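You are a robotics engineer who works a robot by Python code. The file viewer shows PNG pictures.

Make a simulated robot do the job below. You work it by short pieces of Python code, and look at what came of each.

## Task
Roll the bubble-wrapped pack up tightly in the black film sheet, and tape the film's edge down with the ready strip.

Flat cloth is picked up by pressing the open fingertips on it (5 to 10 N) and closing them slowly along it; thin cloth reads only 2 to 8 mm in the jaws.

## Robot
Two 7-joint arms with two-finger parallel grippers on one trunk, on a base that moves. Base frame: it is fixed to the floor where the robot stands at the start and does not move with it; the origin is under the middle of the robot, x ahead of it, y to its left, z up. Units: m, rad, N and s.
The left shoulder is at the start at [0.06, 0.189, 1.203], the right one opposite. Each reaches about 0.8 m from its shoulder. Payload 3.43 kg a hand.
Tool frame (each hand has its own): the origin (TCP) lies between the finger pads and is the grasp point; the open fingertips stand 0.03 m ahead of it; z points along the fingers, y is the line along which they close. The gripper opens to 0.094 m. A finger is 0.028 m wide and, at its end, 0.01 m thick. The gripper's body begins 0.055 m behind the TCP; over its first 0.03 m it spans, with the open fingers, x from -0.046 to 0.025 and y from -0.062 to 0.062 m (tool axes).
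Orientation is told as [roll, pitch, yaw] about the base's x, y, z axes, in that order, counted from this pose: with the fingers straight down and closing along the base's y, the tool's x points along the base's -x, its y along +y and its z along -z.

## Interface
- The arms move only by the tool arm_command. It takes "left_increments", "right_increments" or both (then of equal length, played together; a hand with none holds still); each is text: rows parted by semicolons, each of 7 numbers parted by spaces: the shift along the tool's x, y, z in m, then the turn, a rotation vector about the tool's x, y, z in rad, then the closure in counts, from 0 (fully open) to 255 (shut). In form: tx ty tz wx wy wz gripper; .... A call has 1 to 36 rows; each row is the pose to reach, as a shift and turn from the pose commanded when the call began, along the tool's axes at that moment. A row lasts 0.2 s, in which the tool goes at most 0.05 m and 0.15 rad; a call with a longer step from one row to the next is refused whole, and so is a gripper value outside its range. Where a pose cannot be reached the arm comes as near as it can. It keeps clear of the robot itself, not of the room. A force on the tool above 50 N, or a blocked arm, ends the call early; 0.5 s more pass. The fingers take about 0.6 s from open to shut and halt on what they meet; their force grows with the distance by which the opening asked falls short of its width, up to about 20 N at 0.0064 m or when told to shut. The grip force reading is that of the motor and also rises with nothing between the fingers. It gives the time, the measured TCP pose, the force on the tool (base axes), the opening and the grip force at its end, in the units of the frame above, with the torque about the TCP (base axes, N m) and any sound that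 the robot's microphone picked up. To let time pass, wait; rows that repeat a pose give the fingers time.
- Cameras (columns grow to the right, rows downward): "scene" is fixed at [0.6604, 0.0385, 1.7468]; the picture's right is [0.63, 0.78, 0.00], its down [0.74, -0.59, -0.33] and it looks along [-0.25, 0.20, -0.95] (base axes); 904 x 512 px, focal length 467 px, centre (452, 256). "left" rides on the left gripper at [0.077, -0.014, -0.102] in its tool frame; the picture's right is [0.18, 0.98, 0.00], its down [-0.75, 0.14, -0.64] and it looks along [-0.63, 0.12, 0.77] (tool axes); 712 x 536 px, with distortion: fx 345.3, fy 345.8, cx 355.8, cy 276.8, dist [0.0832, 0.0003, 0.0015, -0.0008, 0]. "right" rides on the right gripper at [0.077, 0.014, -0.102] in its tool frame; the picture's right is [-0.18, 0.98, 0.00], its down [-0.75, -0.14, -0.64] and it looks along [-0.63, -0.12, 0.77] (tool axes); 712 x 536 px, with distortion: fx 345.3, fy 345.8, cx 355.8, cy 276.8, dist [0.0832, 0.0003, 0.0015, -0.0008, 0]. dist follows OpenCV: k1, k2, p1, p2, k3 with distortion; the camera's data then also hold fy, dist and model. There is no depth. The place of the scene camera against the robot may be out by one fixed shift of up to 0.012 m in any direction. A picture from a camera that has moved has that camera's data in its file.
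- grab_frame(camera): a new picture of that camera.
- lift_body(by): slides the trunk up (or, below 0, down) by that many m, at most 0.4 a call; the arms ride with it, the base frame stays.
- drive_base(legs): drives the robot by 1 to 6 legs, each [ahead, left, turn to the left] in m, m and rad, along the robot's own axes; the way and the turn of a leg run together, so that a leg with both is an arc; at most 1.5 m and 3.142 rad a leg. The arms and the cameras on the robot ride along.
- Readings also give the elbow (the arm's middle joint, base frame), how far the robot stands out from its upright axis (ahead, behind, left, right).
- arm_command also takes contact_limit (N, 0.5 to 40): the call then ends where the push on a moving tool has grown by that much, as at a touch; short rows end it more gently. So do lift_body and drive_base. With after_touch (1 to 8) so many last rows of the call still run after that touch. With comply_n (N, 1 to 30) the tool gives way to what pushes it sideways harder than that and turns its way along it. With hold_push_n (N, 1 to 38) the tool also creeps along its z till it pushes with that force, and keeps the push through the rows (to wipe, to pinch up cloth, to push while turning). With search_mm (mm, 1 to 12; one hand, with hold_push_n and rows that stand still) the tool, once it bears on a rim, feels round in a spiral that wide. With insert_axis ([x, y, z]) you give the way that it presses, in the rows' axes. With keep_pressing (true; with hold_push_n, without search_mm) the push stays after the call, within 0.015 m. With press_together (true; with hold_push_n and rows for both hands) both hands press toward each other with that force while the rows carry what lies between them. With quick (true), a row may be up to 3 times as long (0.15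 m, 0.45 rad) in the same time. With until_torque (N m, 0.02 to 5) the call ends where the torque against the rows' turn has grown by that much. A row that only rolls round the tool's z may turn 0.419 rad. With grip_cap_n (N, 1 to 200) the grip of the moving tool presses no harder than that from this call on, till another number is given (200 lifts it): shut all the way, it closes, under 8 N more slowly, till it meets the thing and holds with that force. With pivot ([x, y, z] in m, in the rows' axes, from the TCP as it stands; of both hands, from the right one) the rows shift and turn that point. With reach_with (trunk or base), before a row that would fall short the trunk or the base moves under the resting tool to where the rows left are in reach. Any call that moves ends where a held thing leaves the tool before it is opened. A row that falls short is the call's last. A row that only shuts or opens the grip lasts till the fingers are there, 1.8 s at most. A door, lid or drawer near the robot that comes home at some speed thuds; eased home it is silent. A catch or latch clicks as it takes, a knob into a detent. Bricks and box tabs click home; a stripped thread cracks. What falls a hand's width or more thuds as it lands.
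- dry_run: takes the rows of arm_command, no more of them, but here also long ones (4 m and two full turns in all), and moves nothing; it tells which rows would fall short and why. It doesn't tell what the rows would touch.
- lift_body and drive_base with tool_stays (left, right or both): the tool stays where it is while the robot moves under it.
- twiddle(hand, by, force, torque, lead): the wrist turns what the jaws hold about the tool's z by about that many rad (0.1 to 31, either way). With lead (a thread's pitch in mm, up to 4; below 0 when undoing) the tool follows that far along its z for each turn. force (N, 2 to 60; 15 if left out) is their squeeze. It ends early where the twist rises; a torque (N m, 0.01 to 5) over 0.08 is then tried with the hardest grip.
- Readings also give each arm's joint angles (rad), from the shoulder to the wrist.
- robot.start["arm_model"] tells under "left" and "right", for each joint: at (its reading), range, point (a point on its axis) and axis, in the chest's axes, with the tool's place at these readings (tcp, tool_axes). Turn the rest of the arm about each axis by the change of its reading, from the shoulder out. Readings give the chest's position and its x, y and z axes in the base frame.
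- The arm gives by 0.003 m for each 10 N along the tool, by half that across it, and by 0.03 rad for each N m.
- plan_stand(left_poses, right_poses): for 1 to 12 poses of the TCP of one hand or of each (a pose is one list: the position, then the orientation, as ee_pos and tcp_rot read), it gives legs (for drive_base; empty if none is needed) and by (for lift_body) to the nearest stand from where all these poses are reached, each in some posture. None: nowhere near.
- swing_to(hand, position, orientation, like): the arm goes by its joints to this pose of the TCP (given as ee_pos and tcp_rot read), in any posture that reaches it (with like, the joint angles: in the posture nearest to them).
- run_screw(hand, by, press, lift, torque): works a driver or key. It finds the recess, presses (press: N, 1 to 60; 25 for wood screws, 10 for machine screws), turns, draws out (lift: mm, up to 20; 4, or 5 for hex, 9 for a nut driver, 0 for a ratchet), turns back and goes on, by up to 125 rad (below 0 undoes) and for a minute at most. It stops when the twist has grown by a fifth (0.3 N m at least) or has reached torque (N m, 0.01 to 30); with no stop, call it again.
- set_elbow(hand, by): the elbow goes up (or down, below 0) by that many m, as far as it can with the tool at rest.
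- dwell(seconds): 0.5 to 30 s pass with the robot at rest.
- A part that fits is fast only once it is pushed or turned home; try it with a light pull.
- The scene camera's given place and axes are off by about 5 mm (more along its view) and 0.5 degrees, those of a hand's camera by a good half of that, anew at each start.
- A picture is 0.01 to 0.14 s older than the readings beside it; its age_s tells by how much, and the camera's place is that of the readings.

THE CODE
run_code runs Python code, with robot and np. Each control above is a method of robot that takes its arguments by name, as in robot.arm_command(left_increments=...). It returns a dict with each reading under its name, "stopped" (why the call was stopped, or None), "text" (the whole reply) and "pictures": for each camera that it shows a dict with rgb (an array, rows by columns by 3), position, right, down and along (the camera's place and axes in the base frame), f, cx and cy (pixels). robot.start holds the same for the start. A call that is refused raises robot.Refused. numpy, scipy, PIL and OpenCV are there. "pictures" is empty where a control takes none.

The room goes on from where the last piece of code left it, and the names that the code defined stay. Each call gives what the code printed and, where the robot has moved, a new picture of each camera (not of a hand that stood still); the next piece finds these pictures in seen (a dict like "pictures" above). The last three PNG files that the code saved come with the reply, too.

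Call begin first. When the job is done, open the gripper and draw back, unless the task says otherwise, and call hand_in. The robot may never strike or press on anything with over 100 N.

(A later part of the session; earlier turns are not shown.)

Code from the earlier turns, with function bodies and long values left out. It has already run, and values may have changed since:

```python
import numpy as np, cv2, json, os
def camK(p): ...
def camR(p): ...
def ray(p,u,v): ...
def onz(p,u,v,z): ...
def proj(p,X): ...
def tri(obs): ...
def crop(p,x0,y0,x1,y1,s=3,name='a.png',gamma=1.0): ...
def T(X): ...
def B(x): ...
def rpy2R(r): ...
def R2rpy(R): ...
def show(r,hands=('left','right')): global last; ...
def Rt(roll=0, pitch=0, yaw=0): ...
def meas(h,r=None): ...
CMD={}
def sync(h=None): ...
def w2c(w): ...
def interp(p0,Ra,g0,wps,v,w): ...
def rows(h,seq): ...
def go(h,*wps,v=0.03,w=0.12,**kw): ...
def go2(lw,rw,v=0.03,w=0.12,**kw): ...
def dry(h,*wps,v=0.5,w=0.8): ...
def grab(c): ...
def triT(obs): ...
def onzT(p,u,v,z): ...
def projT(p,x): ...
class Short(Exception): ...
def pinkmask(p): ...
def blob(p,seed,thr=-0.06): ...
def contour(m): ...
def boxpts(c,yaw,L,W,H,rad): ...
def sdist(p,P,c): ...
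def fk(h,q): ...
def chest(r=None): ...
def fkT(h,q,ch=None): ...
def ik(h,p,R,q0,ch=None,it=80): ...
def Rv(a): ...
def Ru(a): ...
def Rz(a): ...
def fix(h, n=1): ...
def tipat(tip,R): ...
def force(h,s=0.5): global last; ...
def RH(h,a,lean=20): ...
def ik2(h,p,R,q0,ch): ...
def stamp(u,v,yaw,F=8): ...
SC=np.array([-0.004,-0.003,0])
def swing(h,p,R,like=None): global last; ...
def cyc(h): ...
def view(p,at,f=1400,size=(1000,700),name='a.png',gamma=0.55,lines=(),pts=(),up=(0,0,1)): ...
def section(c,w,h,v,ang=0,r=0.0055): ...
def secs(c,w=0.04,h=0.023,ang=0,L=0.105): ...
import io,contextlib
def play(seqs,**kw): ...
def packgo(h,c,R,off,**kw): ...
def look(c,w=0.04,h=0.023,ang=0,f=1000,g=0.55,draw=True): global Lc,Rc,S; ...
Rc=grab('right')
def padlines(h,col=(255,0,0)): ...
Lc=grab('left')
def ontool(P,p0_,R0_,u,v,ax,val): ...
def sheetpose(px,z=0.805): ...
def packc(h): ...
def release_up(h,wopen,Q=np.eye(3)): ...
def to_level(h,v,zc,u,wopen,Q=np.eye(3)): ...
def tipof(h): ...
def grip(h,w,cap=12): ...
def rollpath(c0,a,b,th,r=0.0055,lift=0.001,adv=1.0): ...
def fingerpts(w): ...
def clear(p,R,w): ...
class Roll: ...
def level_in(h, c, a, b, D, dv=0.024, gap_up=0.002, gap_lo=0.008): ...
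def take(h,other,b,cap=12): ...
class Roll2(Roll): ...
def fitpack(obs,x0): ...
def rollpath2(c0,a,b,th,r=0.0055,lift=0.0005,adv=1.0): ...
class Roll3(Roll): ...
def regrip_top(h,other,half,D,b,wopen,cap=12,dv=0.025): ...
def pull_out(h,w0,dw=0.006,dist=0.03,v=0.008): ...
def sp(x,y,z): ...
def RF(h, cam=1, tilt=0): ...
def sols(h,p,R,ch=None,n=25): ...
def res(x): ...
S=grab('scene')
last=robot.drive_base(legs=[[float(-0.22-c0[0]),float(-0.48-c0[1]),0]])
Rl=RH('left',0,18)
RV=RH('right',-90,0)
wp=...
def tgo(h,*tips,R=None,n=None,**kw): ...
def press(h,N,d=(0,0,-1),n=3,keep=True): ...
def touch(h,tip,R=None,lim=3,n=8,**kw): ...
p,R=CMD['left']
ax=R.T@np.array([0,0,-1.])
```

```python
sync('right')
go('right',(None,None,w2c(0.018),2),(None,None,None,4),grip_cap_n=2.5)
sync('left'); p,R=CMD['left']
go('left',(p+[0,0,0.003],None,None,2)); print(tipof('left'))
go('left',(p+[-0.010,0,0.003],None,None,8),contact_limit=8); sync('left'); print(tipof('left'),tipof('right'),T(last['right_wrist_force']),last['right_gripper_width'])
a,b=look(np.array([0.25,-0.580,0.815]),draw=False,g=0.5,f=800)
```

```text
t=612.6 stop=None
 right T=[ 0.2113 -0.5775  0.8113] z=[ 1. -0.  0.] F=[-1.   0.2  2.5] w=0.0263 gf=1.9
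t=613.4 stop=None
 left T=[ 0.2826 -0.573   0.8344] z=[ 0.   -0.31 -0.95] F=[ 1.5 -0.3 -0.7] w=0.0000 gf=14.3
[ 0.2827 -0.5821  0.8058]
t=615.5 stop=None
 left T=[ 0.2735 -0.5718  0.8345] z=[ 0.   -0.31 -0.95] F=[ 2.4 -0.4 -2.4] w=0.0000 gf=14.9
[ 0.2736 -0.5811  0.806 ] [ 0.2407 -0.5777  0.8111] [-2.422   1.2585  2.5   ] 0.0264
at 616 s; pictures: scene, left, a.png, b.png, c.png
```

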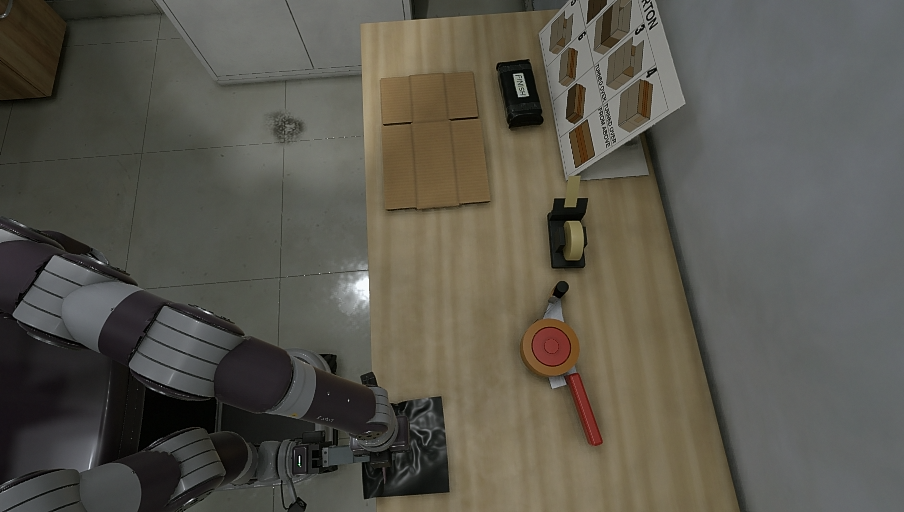

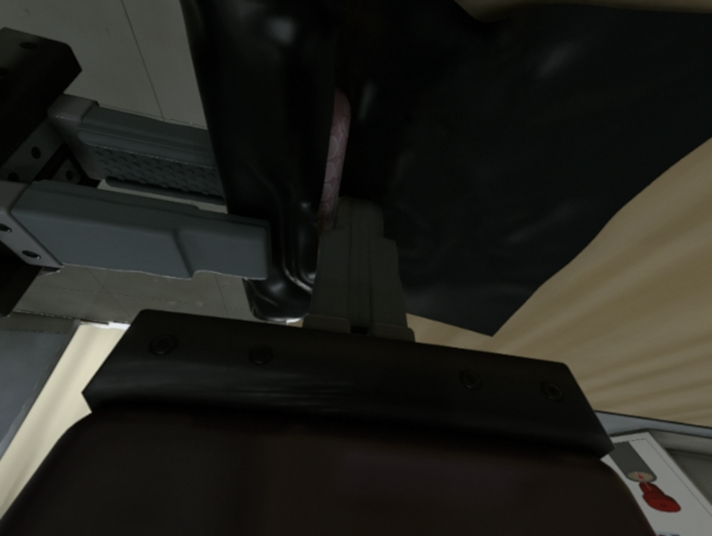

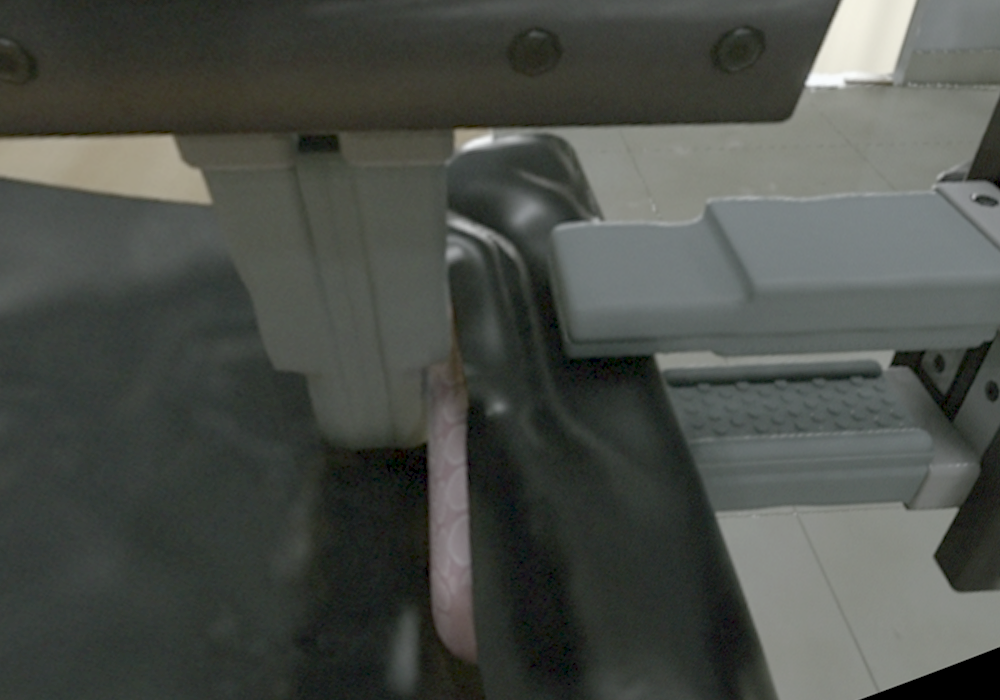

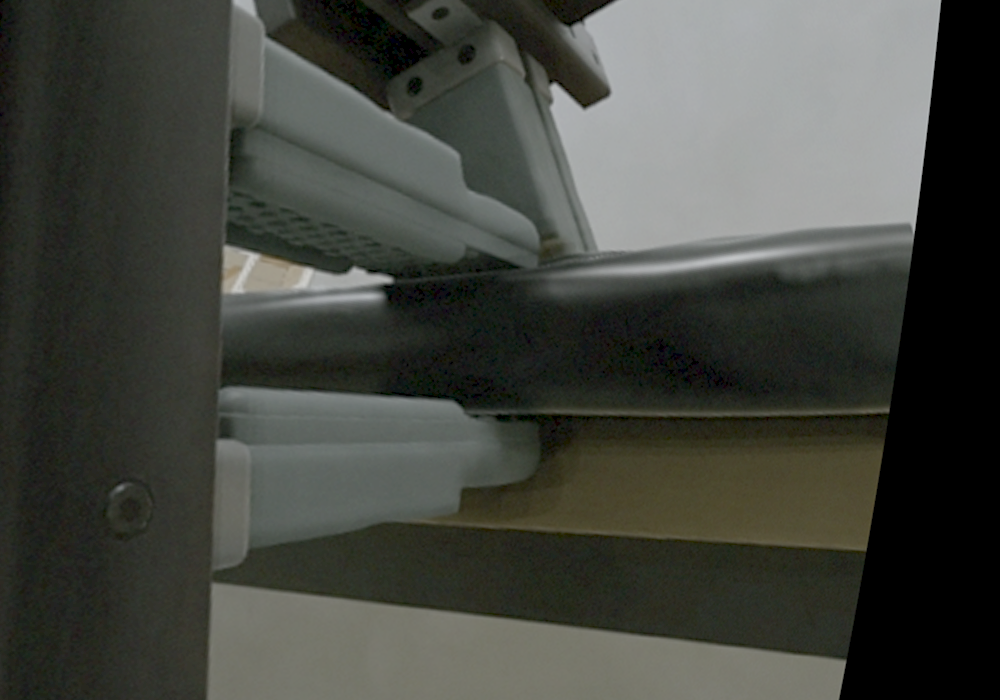

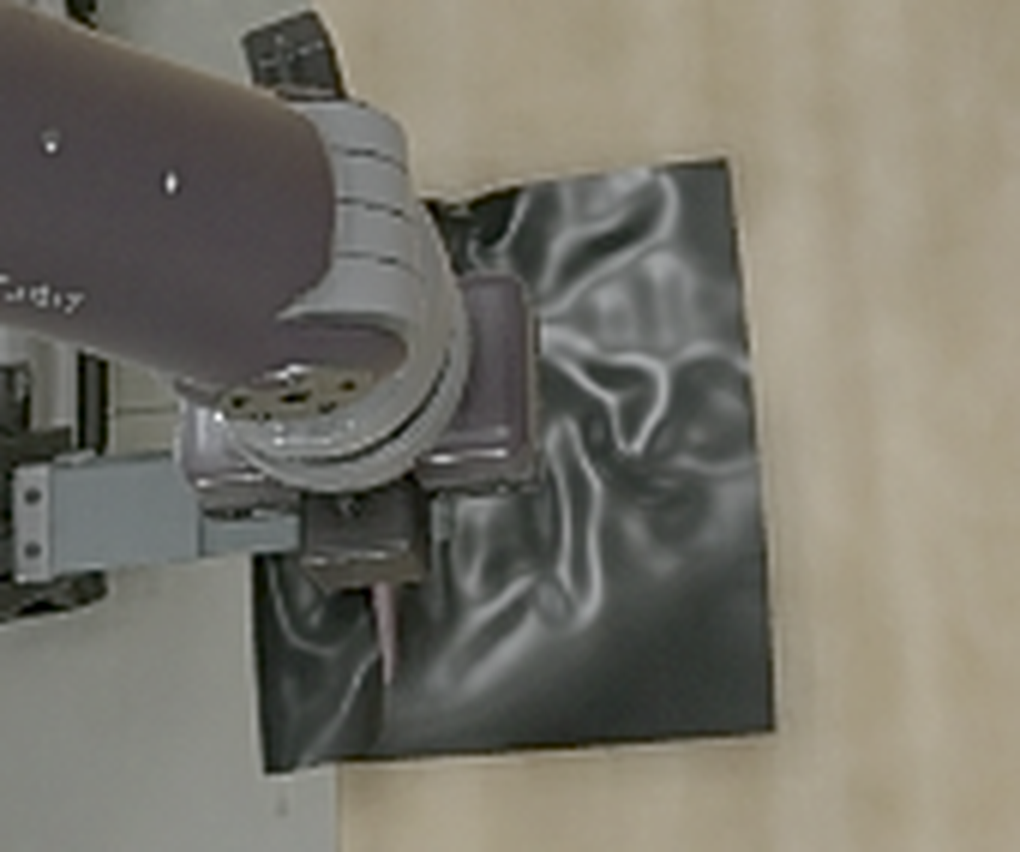

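```python
sync('right'); p,R=CMD['right']
go('right',(p+[0,0,0.0015],None,None,2),(None,None,None,2),grip_cap_n=3); print(tipof('right'))
sync('left'); p,R=CMD['left']
go('left',(p+[-0.003,0,0.001],None,None,4),contact_limit=8); sync('left'); print(tipof('left'),tipof('right'),T(last['right_wrist_force']),last['right_gripper_width'])
go('right',(None,None,w2c(0.012),2),(None,None,None,3),grip_cap_n=12)
sync('left'); p,R=CMD['left']
go('left',(p+[0.008,0,0.006],None,None,2),(p+[0.015,0.03,0.06],None,None,3),(p+[0.0,0.09,0.08],None,None,3))
sync('right'); print(tipof('right'))
a,b=look(np.array([0.243,-0.580,0.815]),draw=False,g=0.45,f=1000)
```

```text
t=616.7 stop=None
 right T=[ 0.2103 -0.5773  0.8137] z=[ 1. -0. -0.] F=[-2.2  0.6 -0.2] w=0.0263 gf=1.7
[ 0.2403 -0.5773  0.8136]
t=617.9 stop=None
 left T=[ 0.2703 -0.573   0.8361] z=[ 0.01 -0.31 -0.95] F=[ 2.3  0.1 -2.9] w=0.0000 gf=14.8
[ 0.2705 -0.5822  0.8075] [ 0.2403 -0.5774  0.814 ] [-2.692   0.2304  1.7   ] 0.0264
t=619.5 stop=None
 right T=[ 0.2104 -0.5768  0.8133] z=[ 1. -0. -0.] F=[-0.4 -0.1 -0.4] w=0.0258 gf=11.4
  >> stops so far: 2, the hardest at 88 N | stopped in row 1 (right hand): the force on the tool passed its limit at 88 N (the readings are from after the stop); the commanded pose is now the measured one
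t=620.1 stop=stopped in row 1 (right hand): the force on the tool passed its limit at 88 N (the readings are from after the stop); the commanded pose is now the measured one
 left T=[ 0.2723 -0.572   0.8371] z=[ 0.01 -0.31 -0.95] F=[-0.7  0.3 -0.5] w=0.0000 gf=14.4
Traceback (most recent call last):
  File "code5", line 47, in go
    return play({h:interp(*CMD[h],GR[h],wps,v,w)},**kw)
  File "code35", line 27, in play
    with contextlib.redirect_stdout(buf): return _p2(seqs,**kw)
                                                 ~~~^^^^^^^^^^^
  File "code30", line 8, in play
    return _play(seqs,**kw)
  File "code7", line 22, in play
    if bad or (r['stopped'] and 'contact_limit' not in kw): raise Short(str(r['stopped']))
                                                            ^^^^^^^^^^^^^^^^^^^^^^^^^^^^^^
Short: stopped in row 1 (right hand): the force on the tool passed its limit at 88 N (the readings are from after the stop); the commanded pose is now the measured one
at 620 s; hardest force stop 88 N; pictures: scene, right
```

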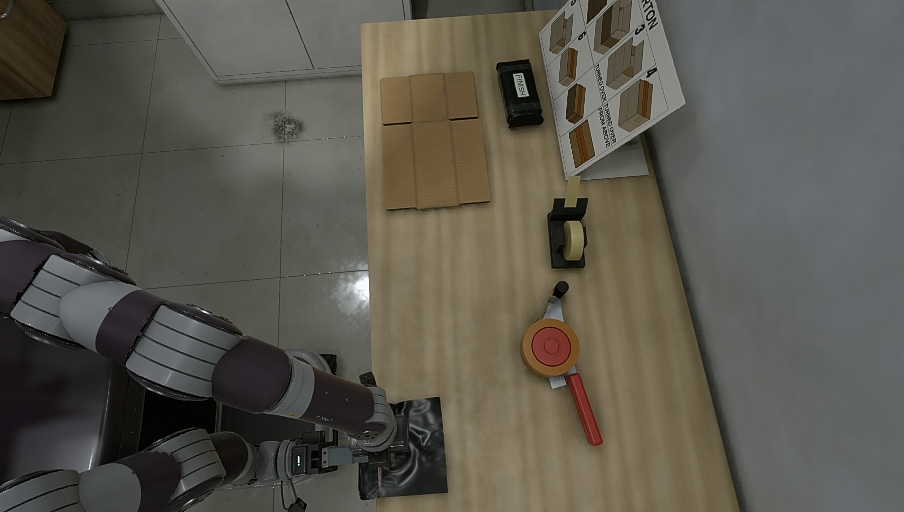

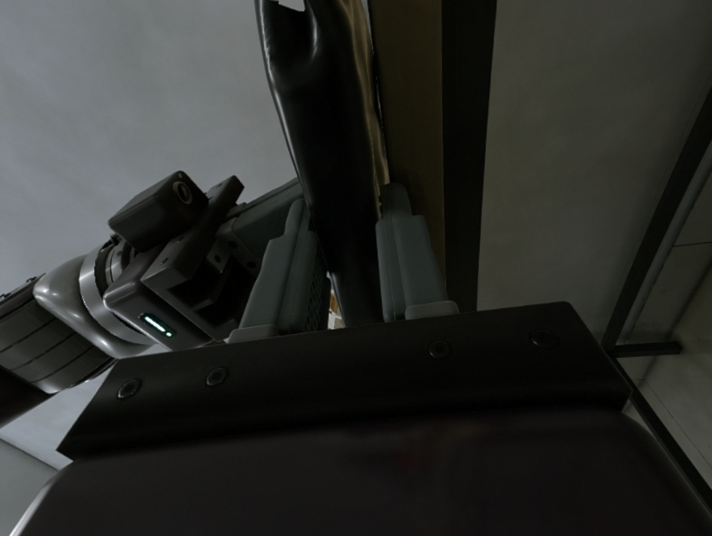

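```python
print(last['text'])
sync(); print(tipof('right'),tipof('left'),chest()[0])
a,b=look(np.array([0.243,-0.580,0.815]),draw=False,g=0.45,f=1000)
```

```text
time_s: 620.1
left_ee_pos: [0.6263, -0.0952, 0.8371]
left_tcp_rot: [0.01, -0.312, -0.596]
left_wrist_force: [-0.6, -0.4, -0.5]
left_moment: [-0.01, -0.02, -0.01]
left_gripper_width: 0.0
left_finger_force: 14.4
left_joint angles: [-0.468, 1.323, -0.11, 1.393, -2.492, -0.461, 1.464]
left_elbow: [0.4241, -0.1437, 1.2475]
right_ee_pos: [0.5972, -0.1494, 0.8167]
right_tcp_rot: [-1.593, 0.0, 2.542]
right_wrist_force: [-0.7, -0.2, -0.3]
right_moment: [0.01, -0.03, 0.0]
right_gripper_width: 0.0258
right_finger_force: 11.3
right_joint angles: [-0.501, 1.283, 1.197, 0.904, 0.518, -1.806, -1.452]
right_elbow: [0.4855, -0.2875, 1.0846]
left joints allow a turn about the tool's z of: [4.538, -1.396]
trunk travel left (down, up): [-0.758, 0.232]
robot x, y, heading: [0.272, -0.4553, 0.974]
stands out: [0.542, 0.255, 0.277, 0.278]
chest position: [0.2746, -0.4517, 1.1853]
chest axes: [[0.5628, 0.8266, -0.002], [-0.8266, 0.5628, 0.0003], [0.0014, 0.0015, 1.0]]
stops so far: 2, the hardest at 88 N
stopped in row 1 (right hand): the force on the tool passed its limit at 88 N (the readings are from after the stop); the commanded pose is now the measured one
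[ 0.2411 -0.5784  0.8174] [ 0.2726 -0.5812  0.8085] [-0.2201 -0.4806  1.1853]
at 621 s; pictures: a.png, b.png, c.png
```

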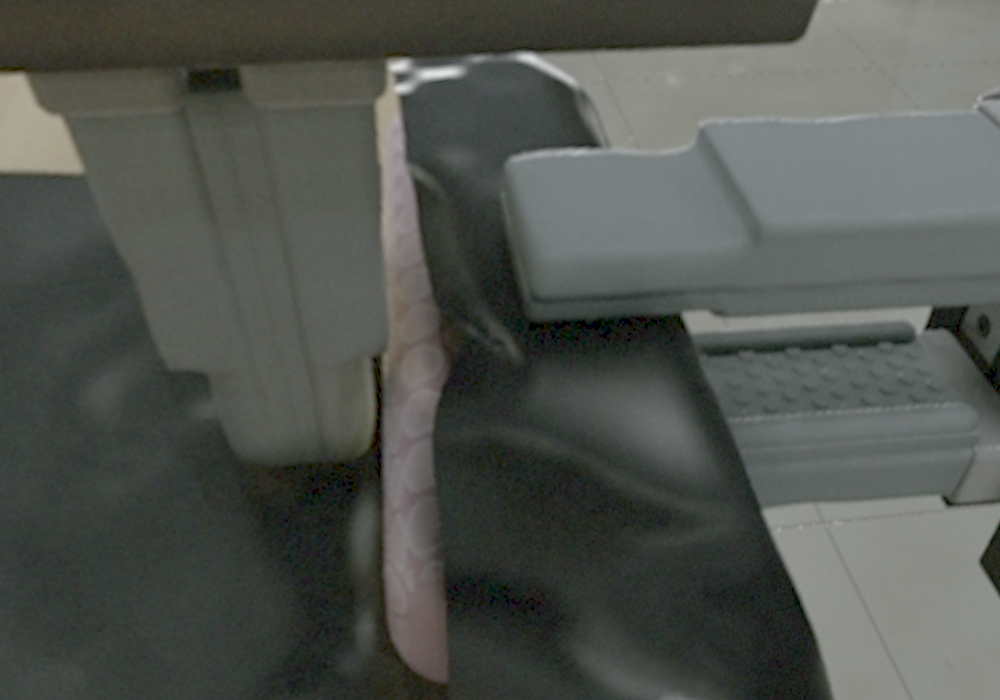

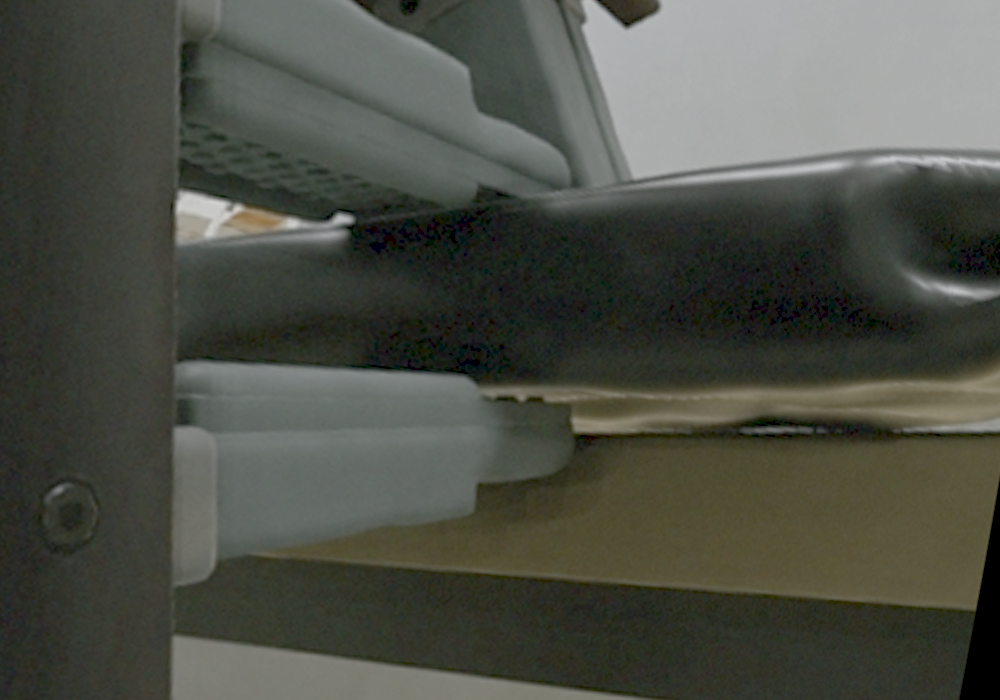

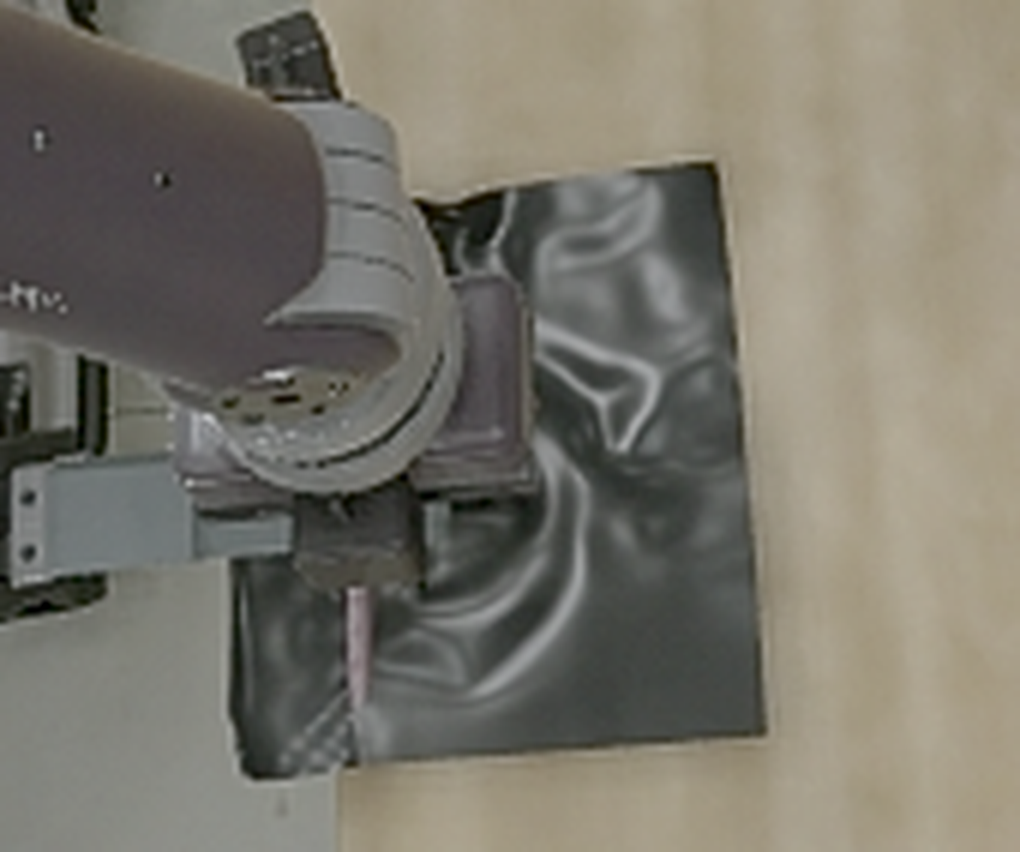

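```python
sync()
p,R=CMD['right']
go('right',(p+[-0.006,0,0.003],None,None,4),(p+[-0.008,0,0.012],None,None,4),contact_limit=10)
sync('left'); p,R=CMD['left']
go('left',(p+[0.006,0,0.012],None,None,4),contact_limit=10)
go('left',(p+[0.015,0.03,0.06],None,None,4),(p+[0.0,0.09,0.08],None,None,4))
for k in range(3): print(force('right'),last['right_gripper_width'],last['right_finger_force'])
sync(); print(tipof('right'))
a,b=look(np.array([0.236,-0.580,0.825]),draw=False,g=0.45,f=1000)
```

```text
>> stops so far: 2, the hardest at 88 N
t=622.8 stop=None
 right T=[ 0.2015 -0.578   0.8297] z=[ 1.   -0.    0.02] F=[ 0.5  0.7 -0.1] w=0.0258 gf=10.9
  >> stops so far: 2, the hardest at 88 N
t=624.8 stop=None
 left T=[ 0.2772 -0.574   0.8479] z=[ 0.01 -0.31 -0.95] F=[ 0.6 -0.1 -0.6] w=0.0000 gf=14.9
  >> stops so far: 2, the hardest at 88 N
t=626.8 stop=None
 left T=[ 0.2713 -0.4832  0.916 ] z=[ 0.01 -0.31 -0.95] F=[-0.1 -0.1  0.3] w=0.0000 gf=15.5
[-0.5848  0.3286 -0.2   ] 0.0258 12.2
[-0.4968 -0.3364 -0.2   ] 0.0258 11.7
[-0.6383  0.0509 -0.1   ] 0.0258 11.1
[ 0.2316 -0.5778  0.8304]
at 628 s; pictures: scene, right, left, a.png, b.png, c.png
```

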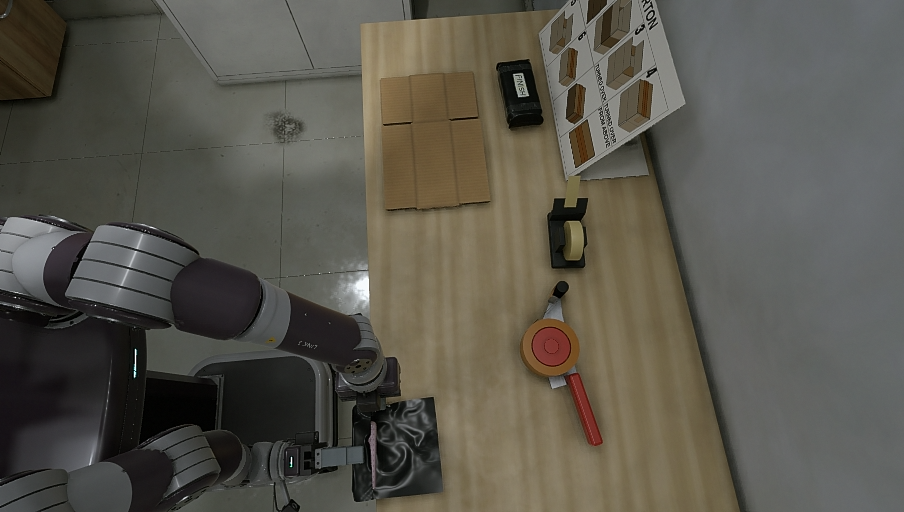

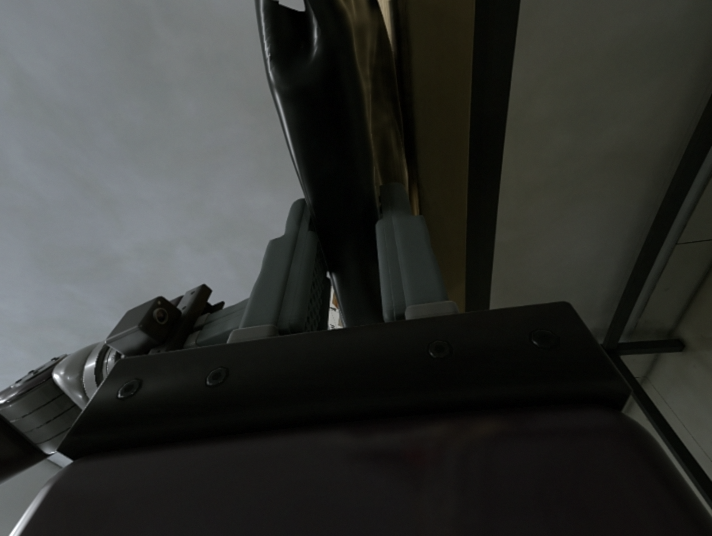

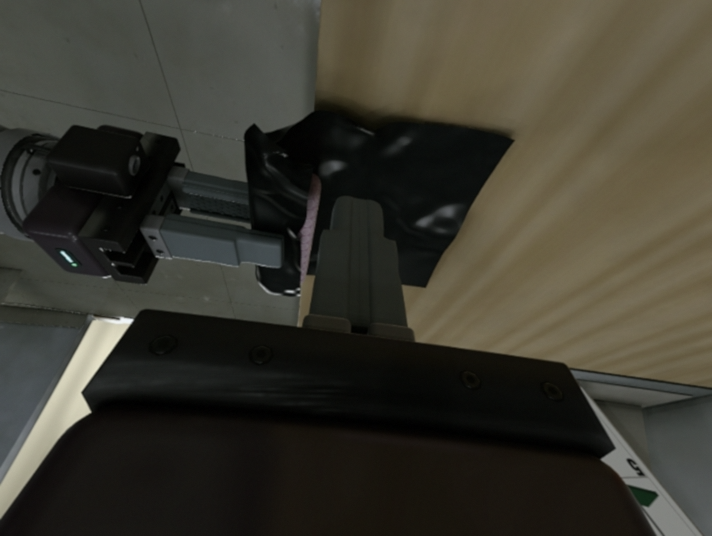

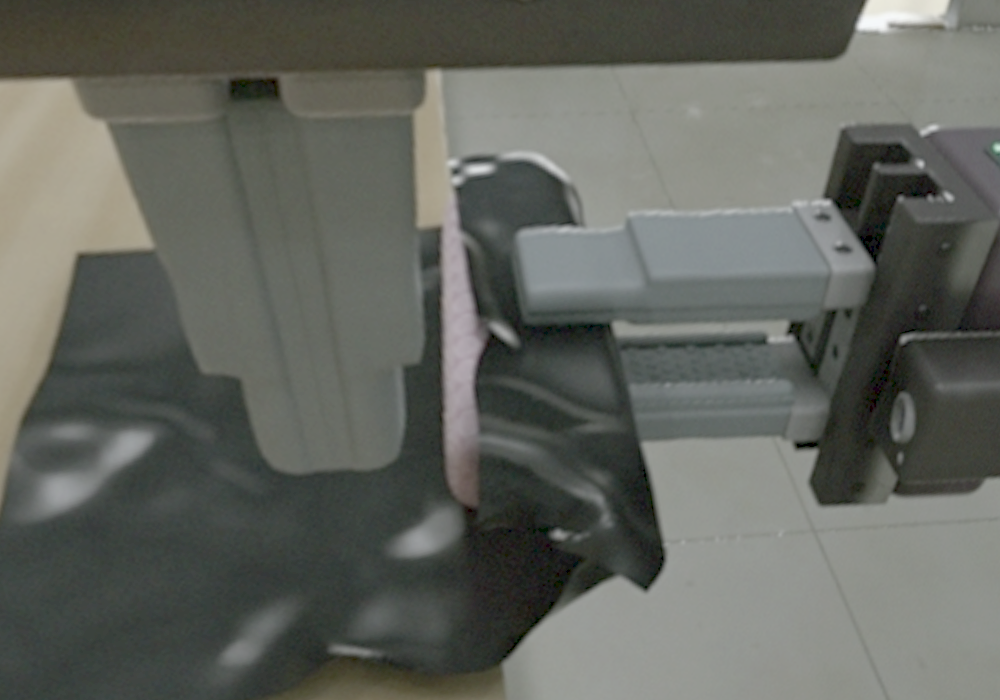

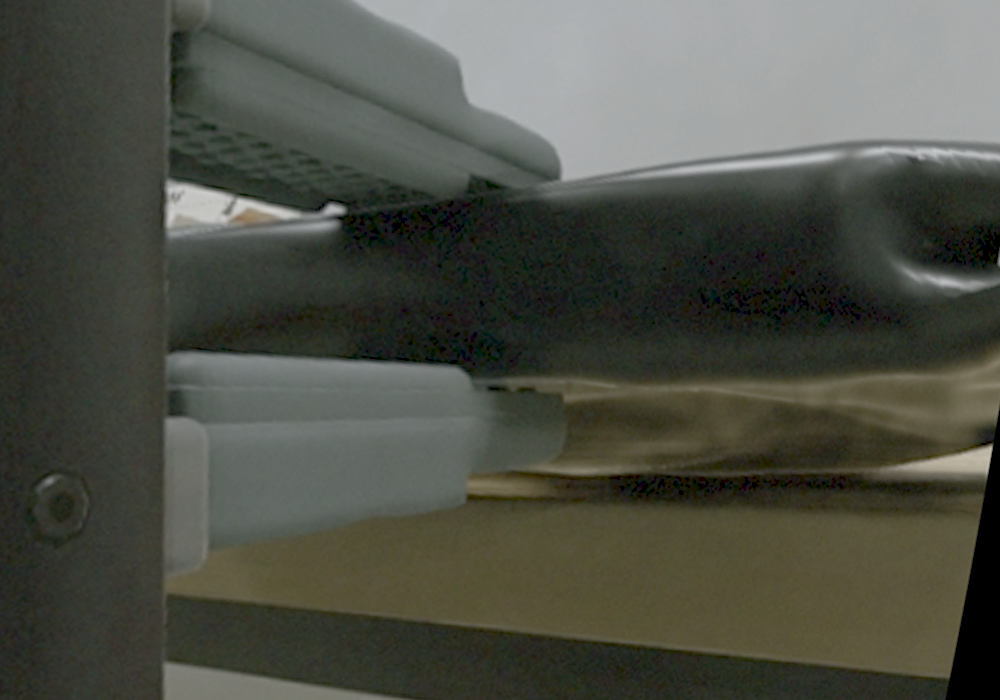

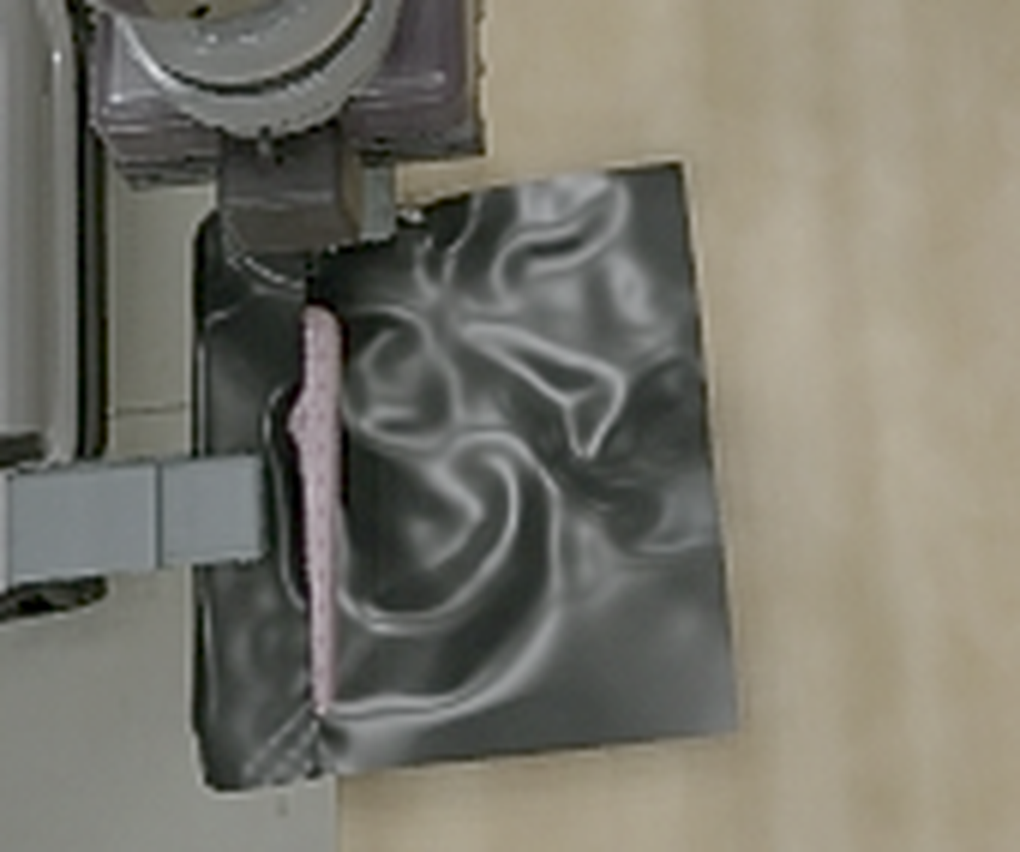

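```python
def yawof(p,q): d=p-q; return np.degrees(np.arctan2(-d[0],d[1]))
S1=grab('scene'); crop(S1,340,390,400,510,10,'c.png',0.6)
pf=[sp(341,330,0.838),sp(333,680,0.838)]; print('pack far',pf,yawof(*pf))
ln=[sp(197,350,0.836),sp(193,700,0.836)]; print('loop near',ln,yawof(*ln))
fe=[sp(303,320,0.843),sp(313,690,0.843)]; print('flap edge',fe,yawof(*fe))
te=[sp(680,162,0.802),sp(738,735,0.804)]; print('tail edge',te,yawof(*te))
print('ends',sp(320,305,0.838),sp(322,715,0.838))
print(meas('right'))
```

```text
pack far [array([ 0.2597, -0.5311,  0.838 ]), array([ 0.2543, -0.6277,  0.838 ])] -3.2005603503333435
loop near [array([ 0.2154, -0.5332,  0.836 ]), array([ 0.2128, -0.6298,  0.836 ])] -1.5497227384222247
flap edge [array([ 0.249 , -0.5273,  0.843 ]), array([ 0.2492, -0.6294,  0.843 ])] 0.07870568905291887
tail edge [array([ 0.365 , -0.4893,  0.802 ]), array([ 0.3708, -0.6569,  0.804 ])] 1.980117320235728
ends [ 0.2535 -0.5234  0.838 ] [ 0.2508 -0.6368  0.838 ]
(array([ 0.2016, -0.5777,  0.8297]), array([[-0.0034,  0.0232,  0.9997],
       [-1.    , -0.0001, -0.0034],
       [-0.    , -0.9997,  0.0232]]))
at 628 s; pictures: c.png
```

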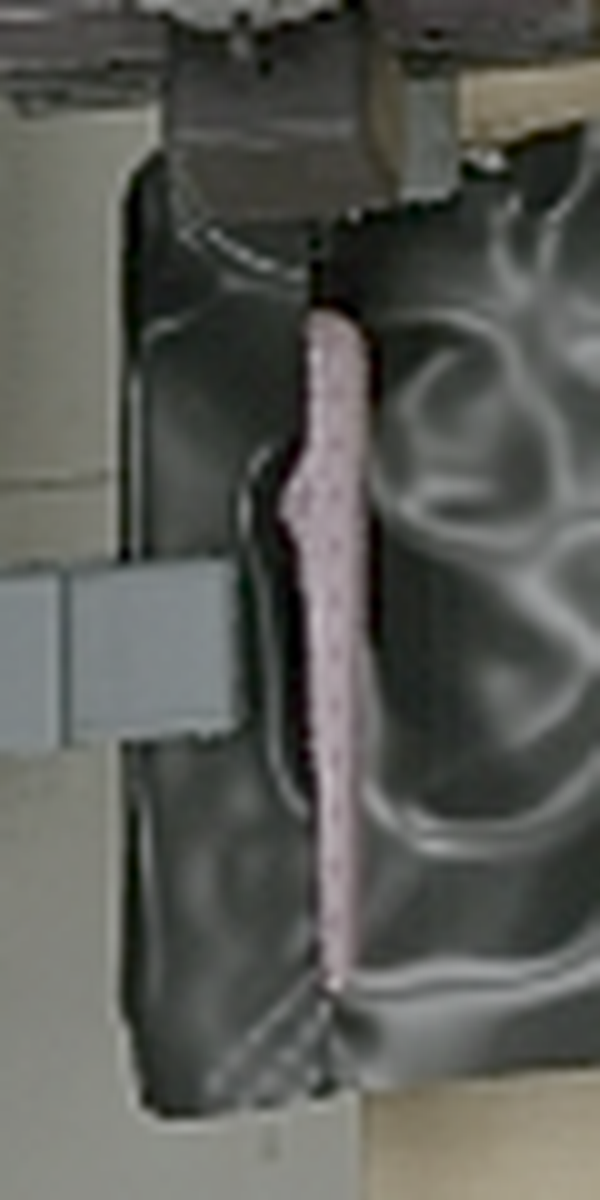

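```python
_p3=play
def play(seqs,**kw):
    buf=io.StringIO()
    try:
        with contextlib.redirect_stdout(buf): return _p3(seqs,**kw)
    finally:
        s=buf.getvalue().replace('stops so far: 2, the hardest at 88 N','')
        s='\n'.join(l for l in s.split('\n') if l.strip() not in('','>>') and not l.startswith('  >>  | stopped in row'))
        if s: print(s)
sync()
L70=RH('left',0,70); L90=RH('left',0,90)
for cam in (1,-1):
    RLf=RF('left',cam)
    dry('left',(tipat([0.27,-0.38,0.97],L70),L70),(tipat([0.27,-0.33,0.98],RLf),RLf),v=0.03,w=0.12)
RRf=RF('right',1)
dry('right',(tipat([0.235,-0.578,0.98],RV),RV),(tipat([0.27,-0.50,0.99],RRf),RRf),v=0.03,w=0.1)
```

```text
every row is in reach
every row is in reach
every row is in reach
at 628 s; pictures: scene
```

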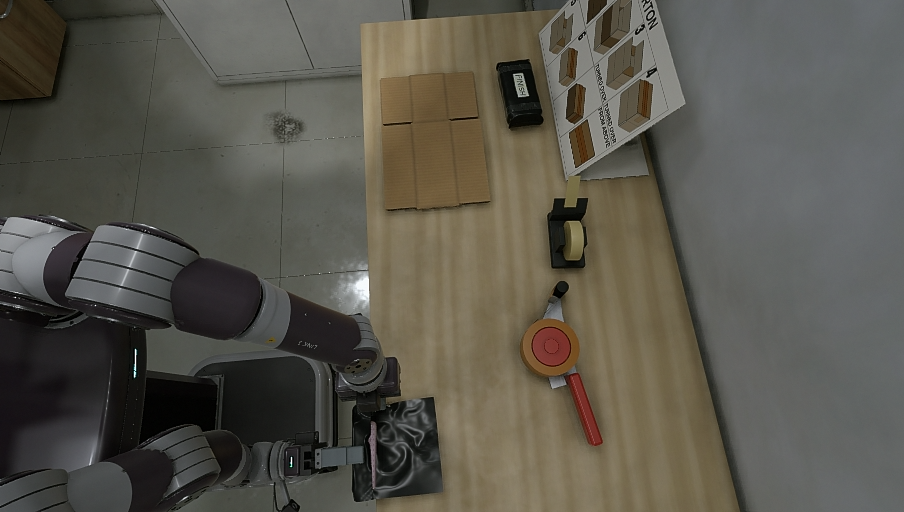

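```python
RLf=RF('left',-1)
go('left',(tipat([0.27,-0.38,0.97],L70),L70),(tipat([0.27,-0.28,0.98],RLf),RLf,w2c(0.034)),v=0.03,w=0.12)
go('right',(tipat([0.245,-0.578,0.88],RV),RV),(tipat([0.27,-0.578,0.98],RV),RV),v=0.012)
go('right',(tipat([0.27,-0.50,0.99],RRf),RRf),v=0.015,w=0.07)
print(tipof('right'),tipof('left'),chest()[0],last['left_joint angles'],last['right_joint angles'])
def look2(c,f=800,g=0.45,box=(330,330,470,470)):
    global Lc,Rc,S
    Lc=grab('left');Rc=grab('right');S=grab('scene')
    a=view(Lc,c,f=f,name='a.png',gamma=g); b=view(Rc,c,f=f,name='b.png',gamma=g)
    q=projT(S,np.array(c)-SC)[0]; x0,y0=int(q[0]-70),int(min(q[1]-60,512-120))
    crop(S,x0,y0,x0+140,y0+120,7,'c.png',0.6); print('scene crop origin',x0,y0); return a,b
a,b=look2([0.27,-0.48,0.97])
```

```text
t=634.4 stop=None
 left T=[ 0.2689 -0.2504  0.982 ] z=[ 0. -1.  0.] F=[-0.2  0.1  0.1] w=0.0342 gf=0.0
t=638.2 stop=None
 right T=[ 0.2401 -0.5765  0.9788] z=[ 1. -0.  0.] F=[ 0.4 -0.4  0. ] w=0.0258 gf=11.2
t=643.2 stop=None
 right T=[ 0.2711 -0.5291  0.9893] z=[ 0.  1. -0.] F=[-0.3  0.9  0. ] w=0.0258 gf=11.7
[ 0.2713 -0.4991  0.9892] [ 0.2694 -0.2808  0.98  ] [-0.219  -0.4786  1.1867] [0.52, 1.475, -0.073, 1.182, -2.021, -1.834, 2.07] [0.152, 0.96, 0.775, 0.93, -1.705, -1.637, -1.101]
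scene crop origin 299 331
at 643 s; pictures: scene, right, left, a.png, b.png, c.png
```

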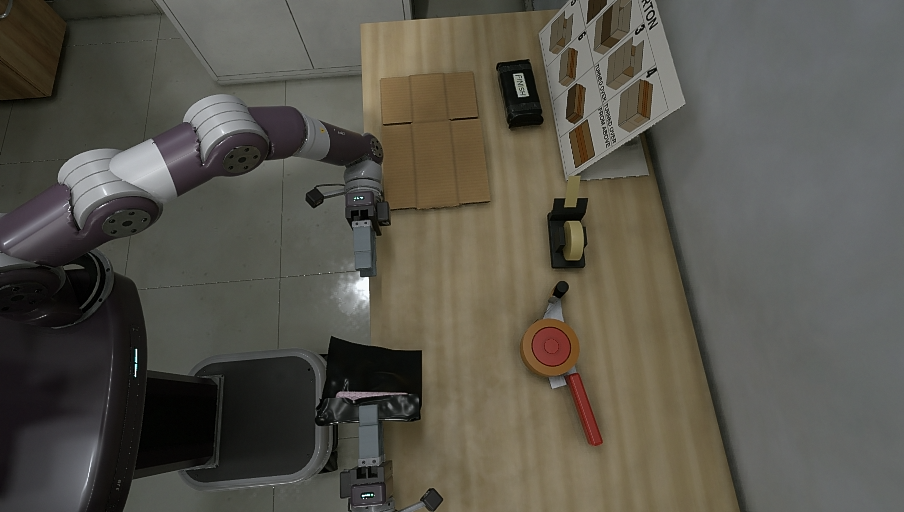

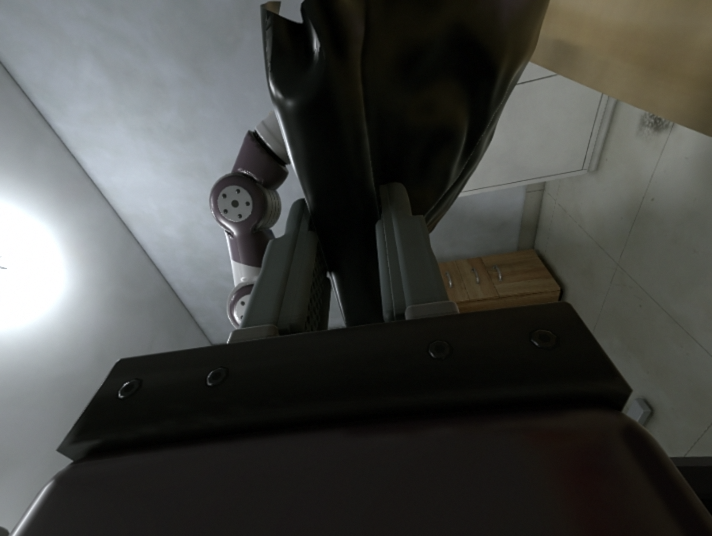

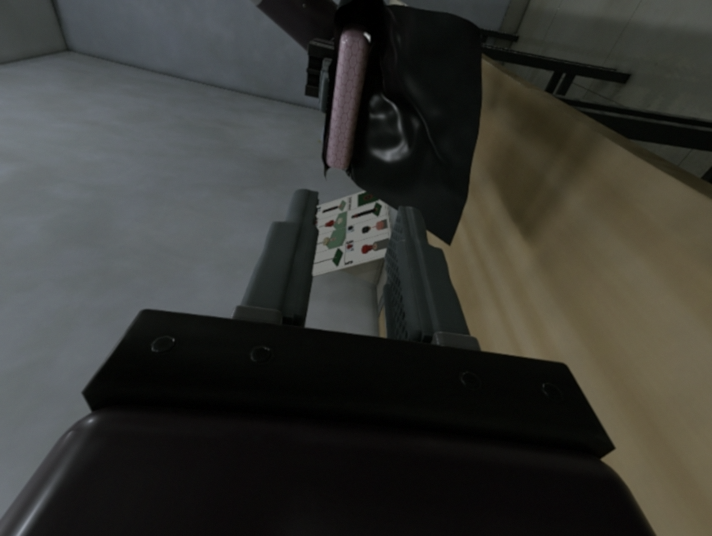

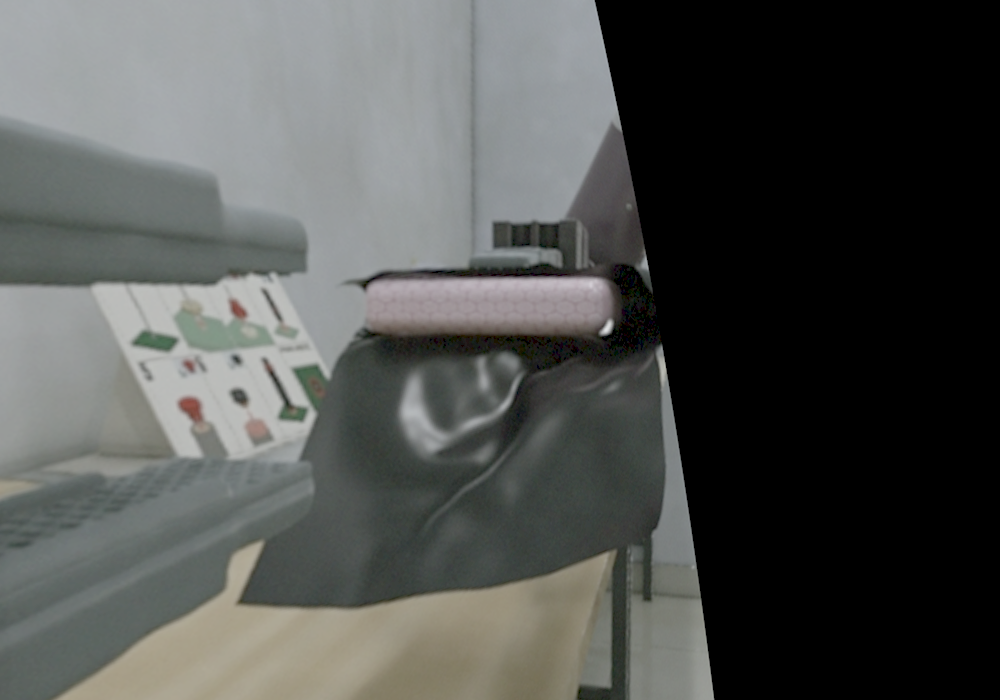

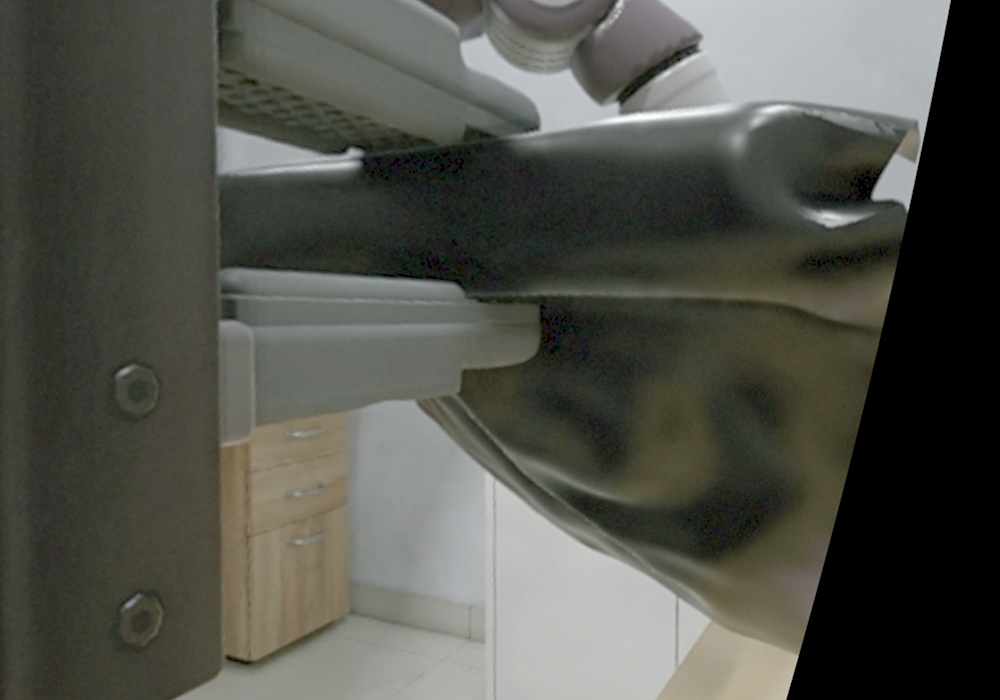

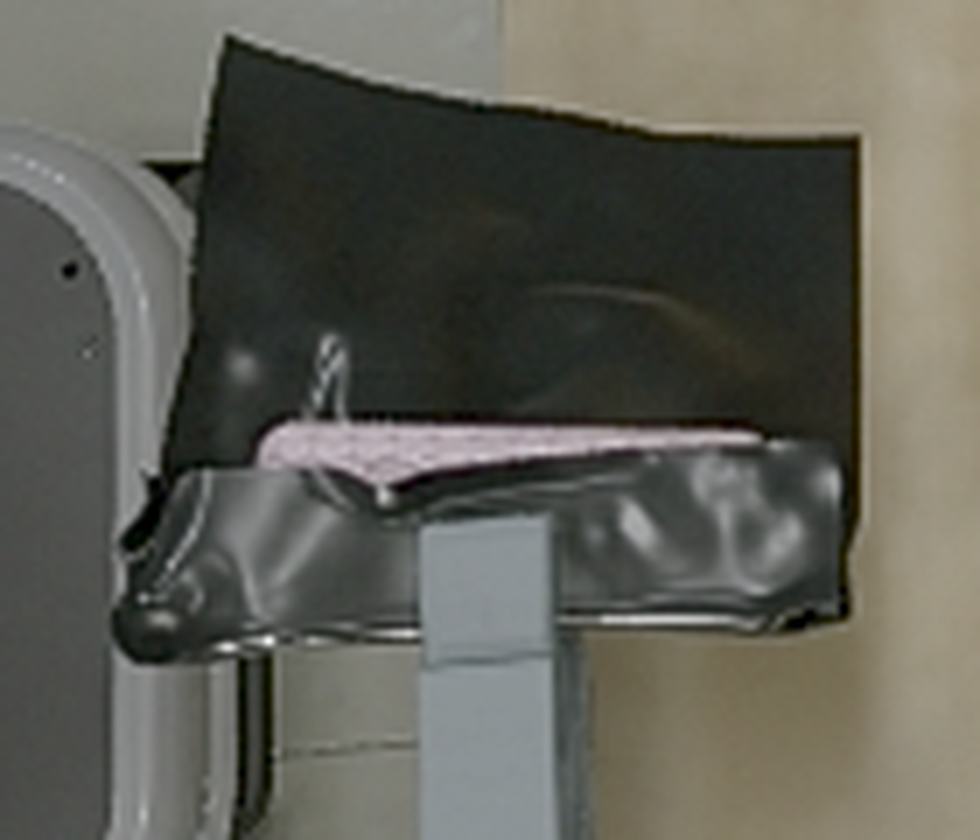

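```python
last=robot.drive_base(legs=[[0.10,0,0]]); sync(); show(last)
pR=tipof('right'); print(pR)
tip=np.array([0.37,-0.50,0.99])
wp=[(tipat(tip,Rv(-t)@RRf),Rv(-t)@RRf) for t in (0,60,120,180)]
dry('right',*wp,v=0.03,w=0.12)
go('right',*wp,v=0.02,w=0.1)
RRg=RF('right',-1)
print(tipof('right'),last['right_joint angles'])
a,b=look2([0.37,-0.48,0.98])
```

```text
t=644.9 stop=None
 left T=[ 0.3725 -0.2525  0.9798] z=[-0. -1. -0.] F=[-0.5  0.2 -0.4] w=0.0342 gf=0.0
 right T=[ 0.3726 -0.5305  0.9904] z=[ 0.  1. -0.] F=[-0.3  0.1 -1.1] w=0.0258 gf=11.8
[ 0.3726 -0.5005  0.9903]
right hand would fall short: row 21, 22, 23, 24, 25, 26, 27, 28 (row 21: joint 4, 7 at its end (1 is at the shoulder); short by 0.001 m and 0.087 rad; another posture of the arm reaches the last pose; with reach_with the robot looks for a place from which the rows are in reach)
DRY: right hand would fall short: row 25, 26, 27, 28, 29, 30, 31, 32, 33, 34 (row 25: joint 4, 7 at its end (1 is at the shoulder); short by 0.001 m and 0.052 rad; another posture of the arm reaches the last pose; with reach_with the robot looks for a place from which the rows are in reach)
Traceback (most recent call last):
  File "code5", line 47, in go
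    return play({h:interp(*CMD[h],GR[h],wps,v,w)},**kw)
  File "code100", line 5, in play
    with contextlib.redirect_stdout(buf): return _p3(seqs,**kw)
                                                 ~~~^^^^^^^^^^^
  File "code35", line 27, in play
    with contextlib.redirect_stdout(buf): return _p2(seqs,**kw)
                                                 ~~~^^^^^^^^^^^
  File "code30", line 7, in play
    if 'fall short' in r['text']: print('DRY:',r['text']); raise Short('dry')
                                                           ^^^^^^^^^^^^^^^^^^
Short: dry
at 645 s; pictures: scene, right, left
```

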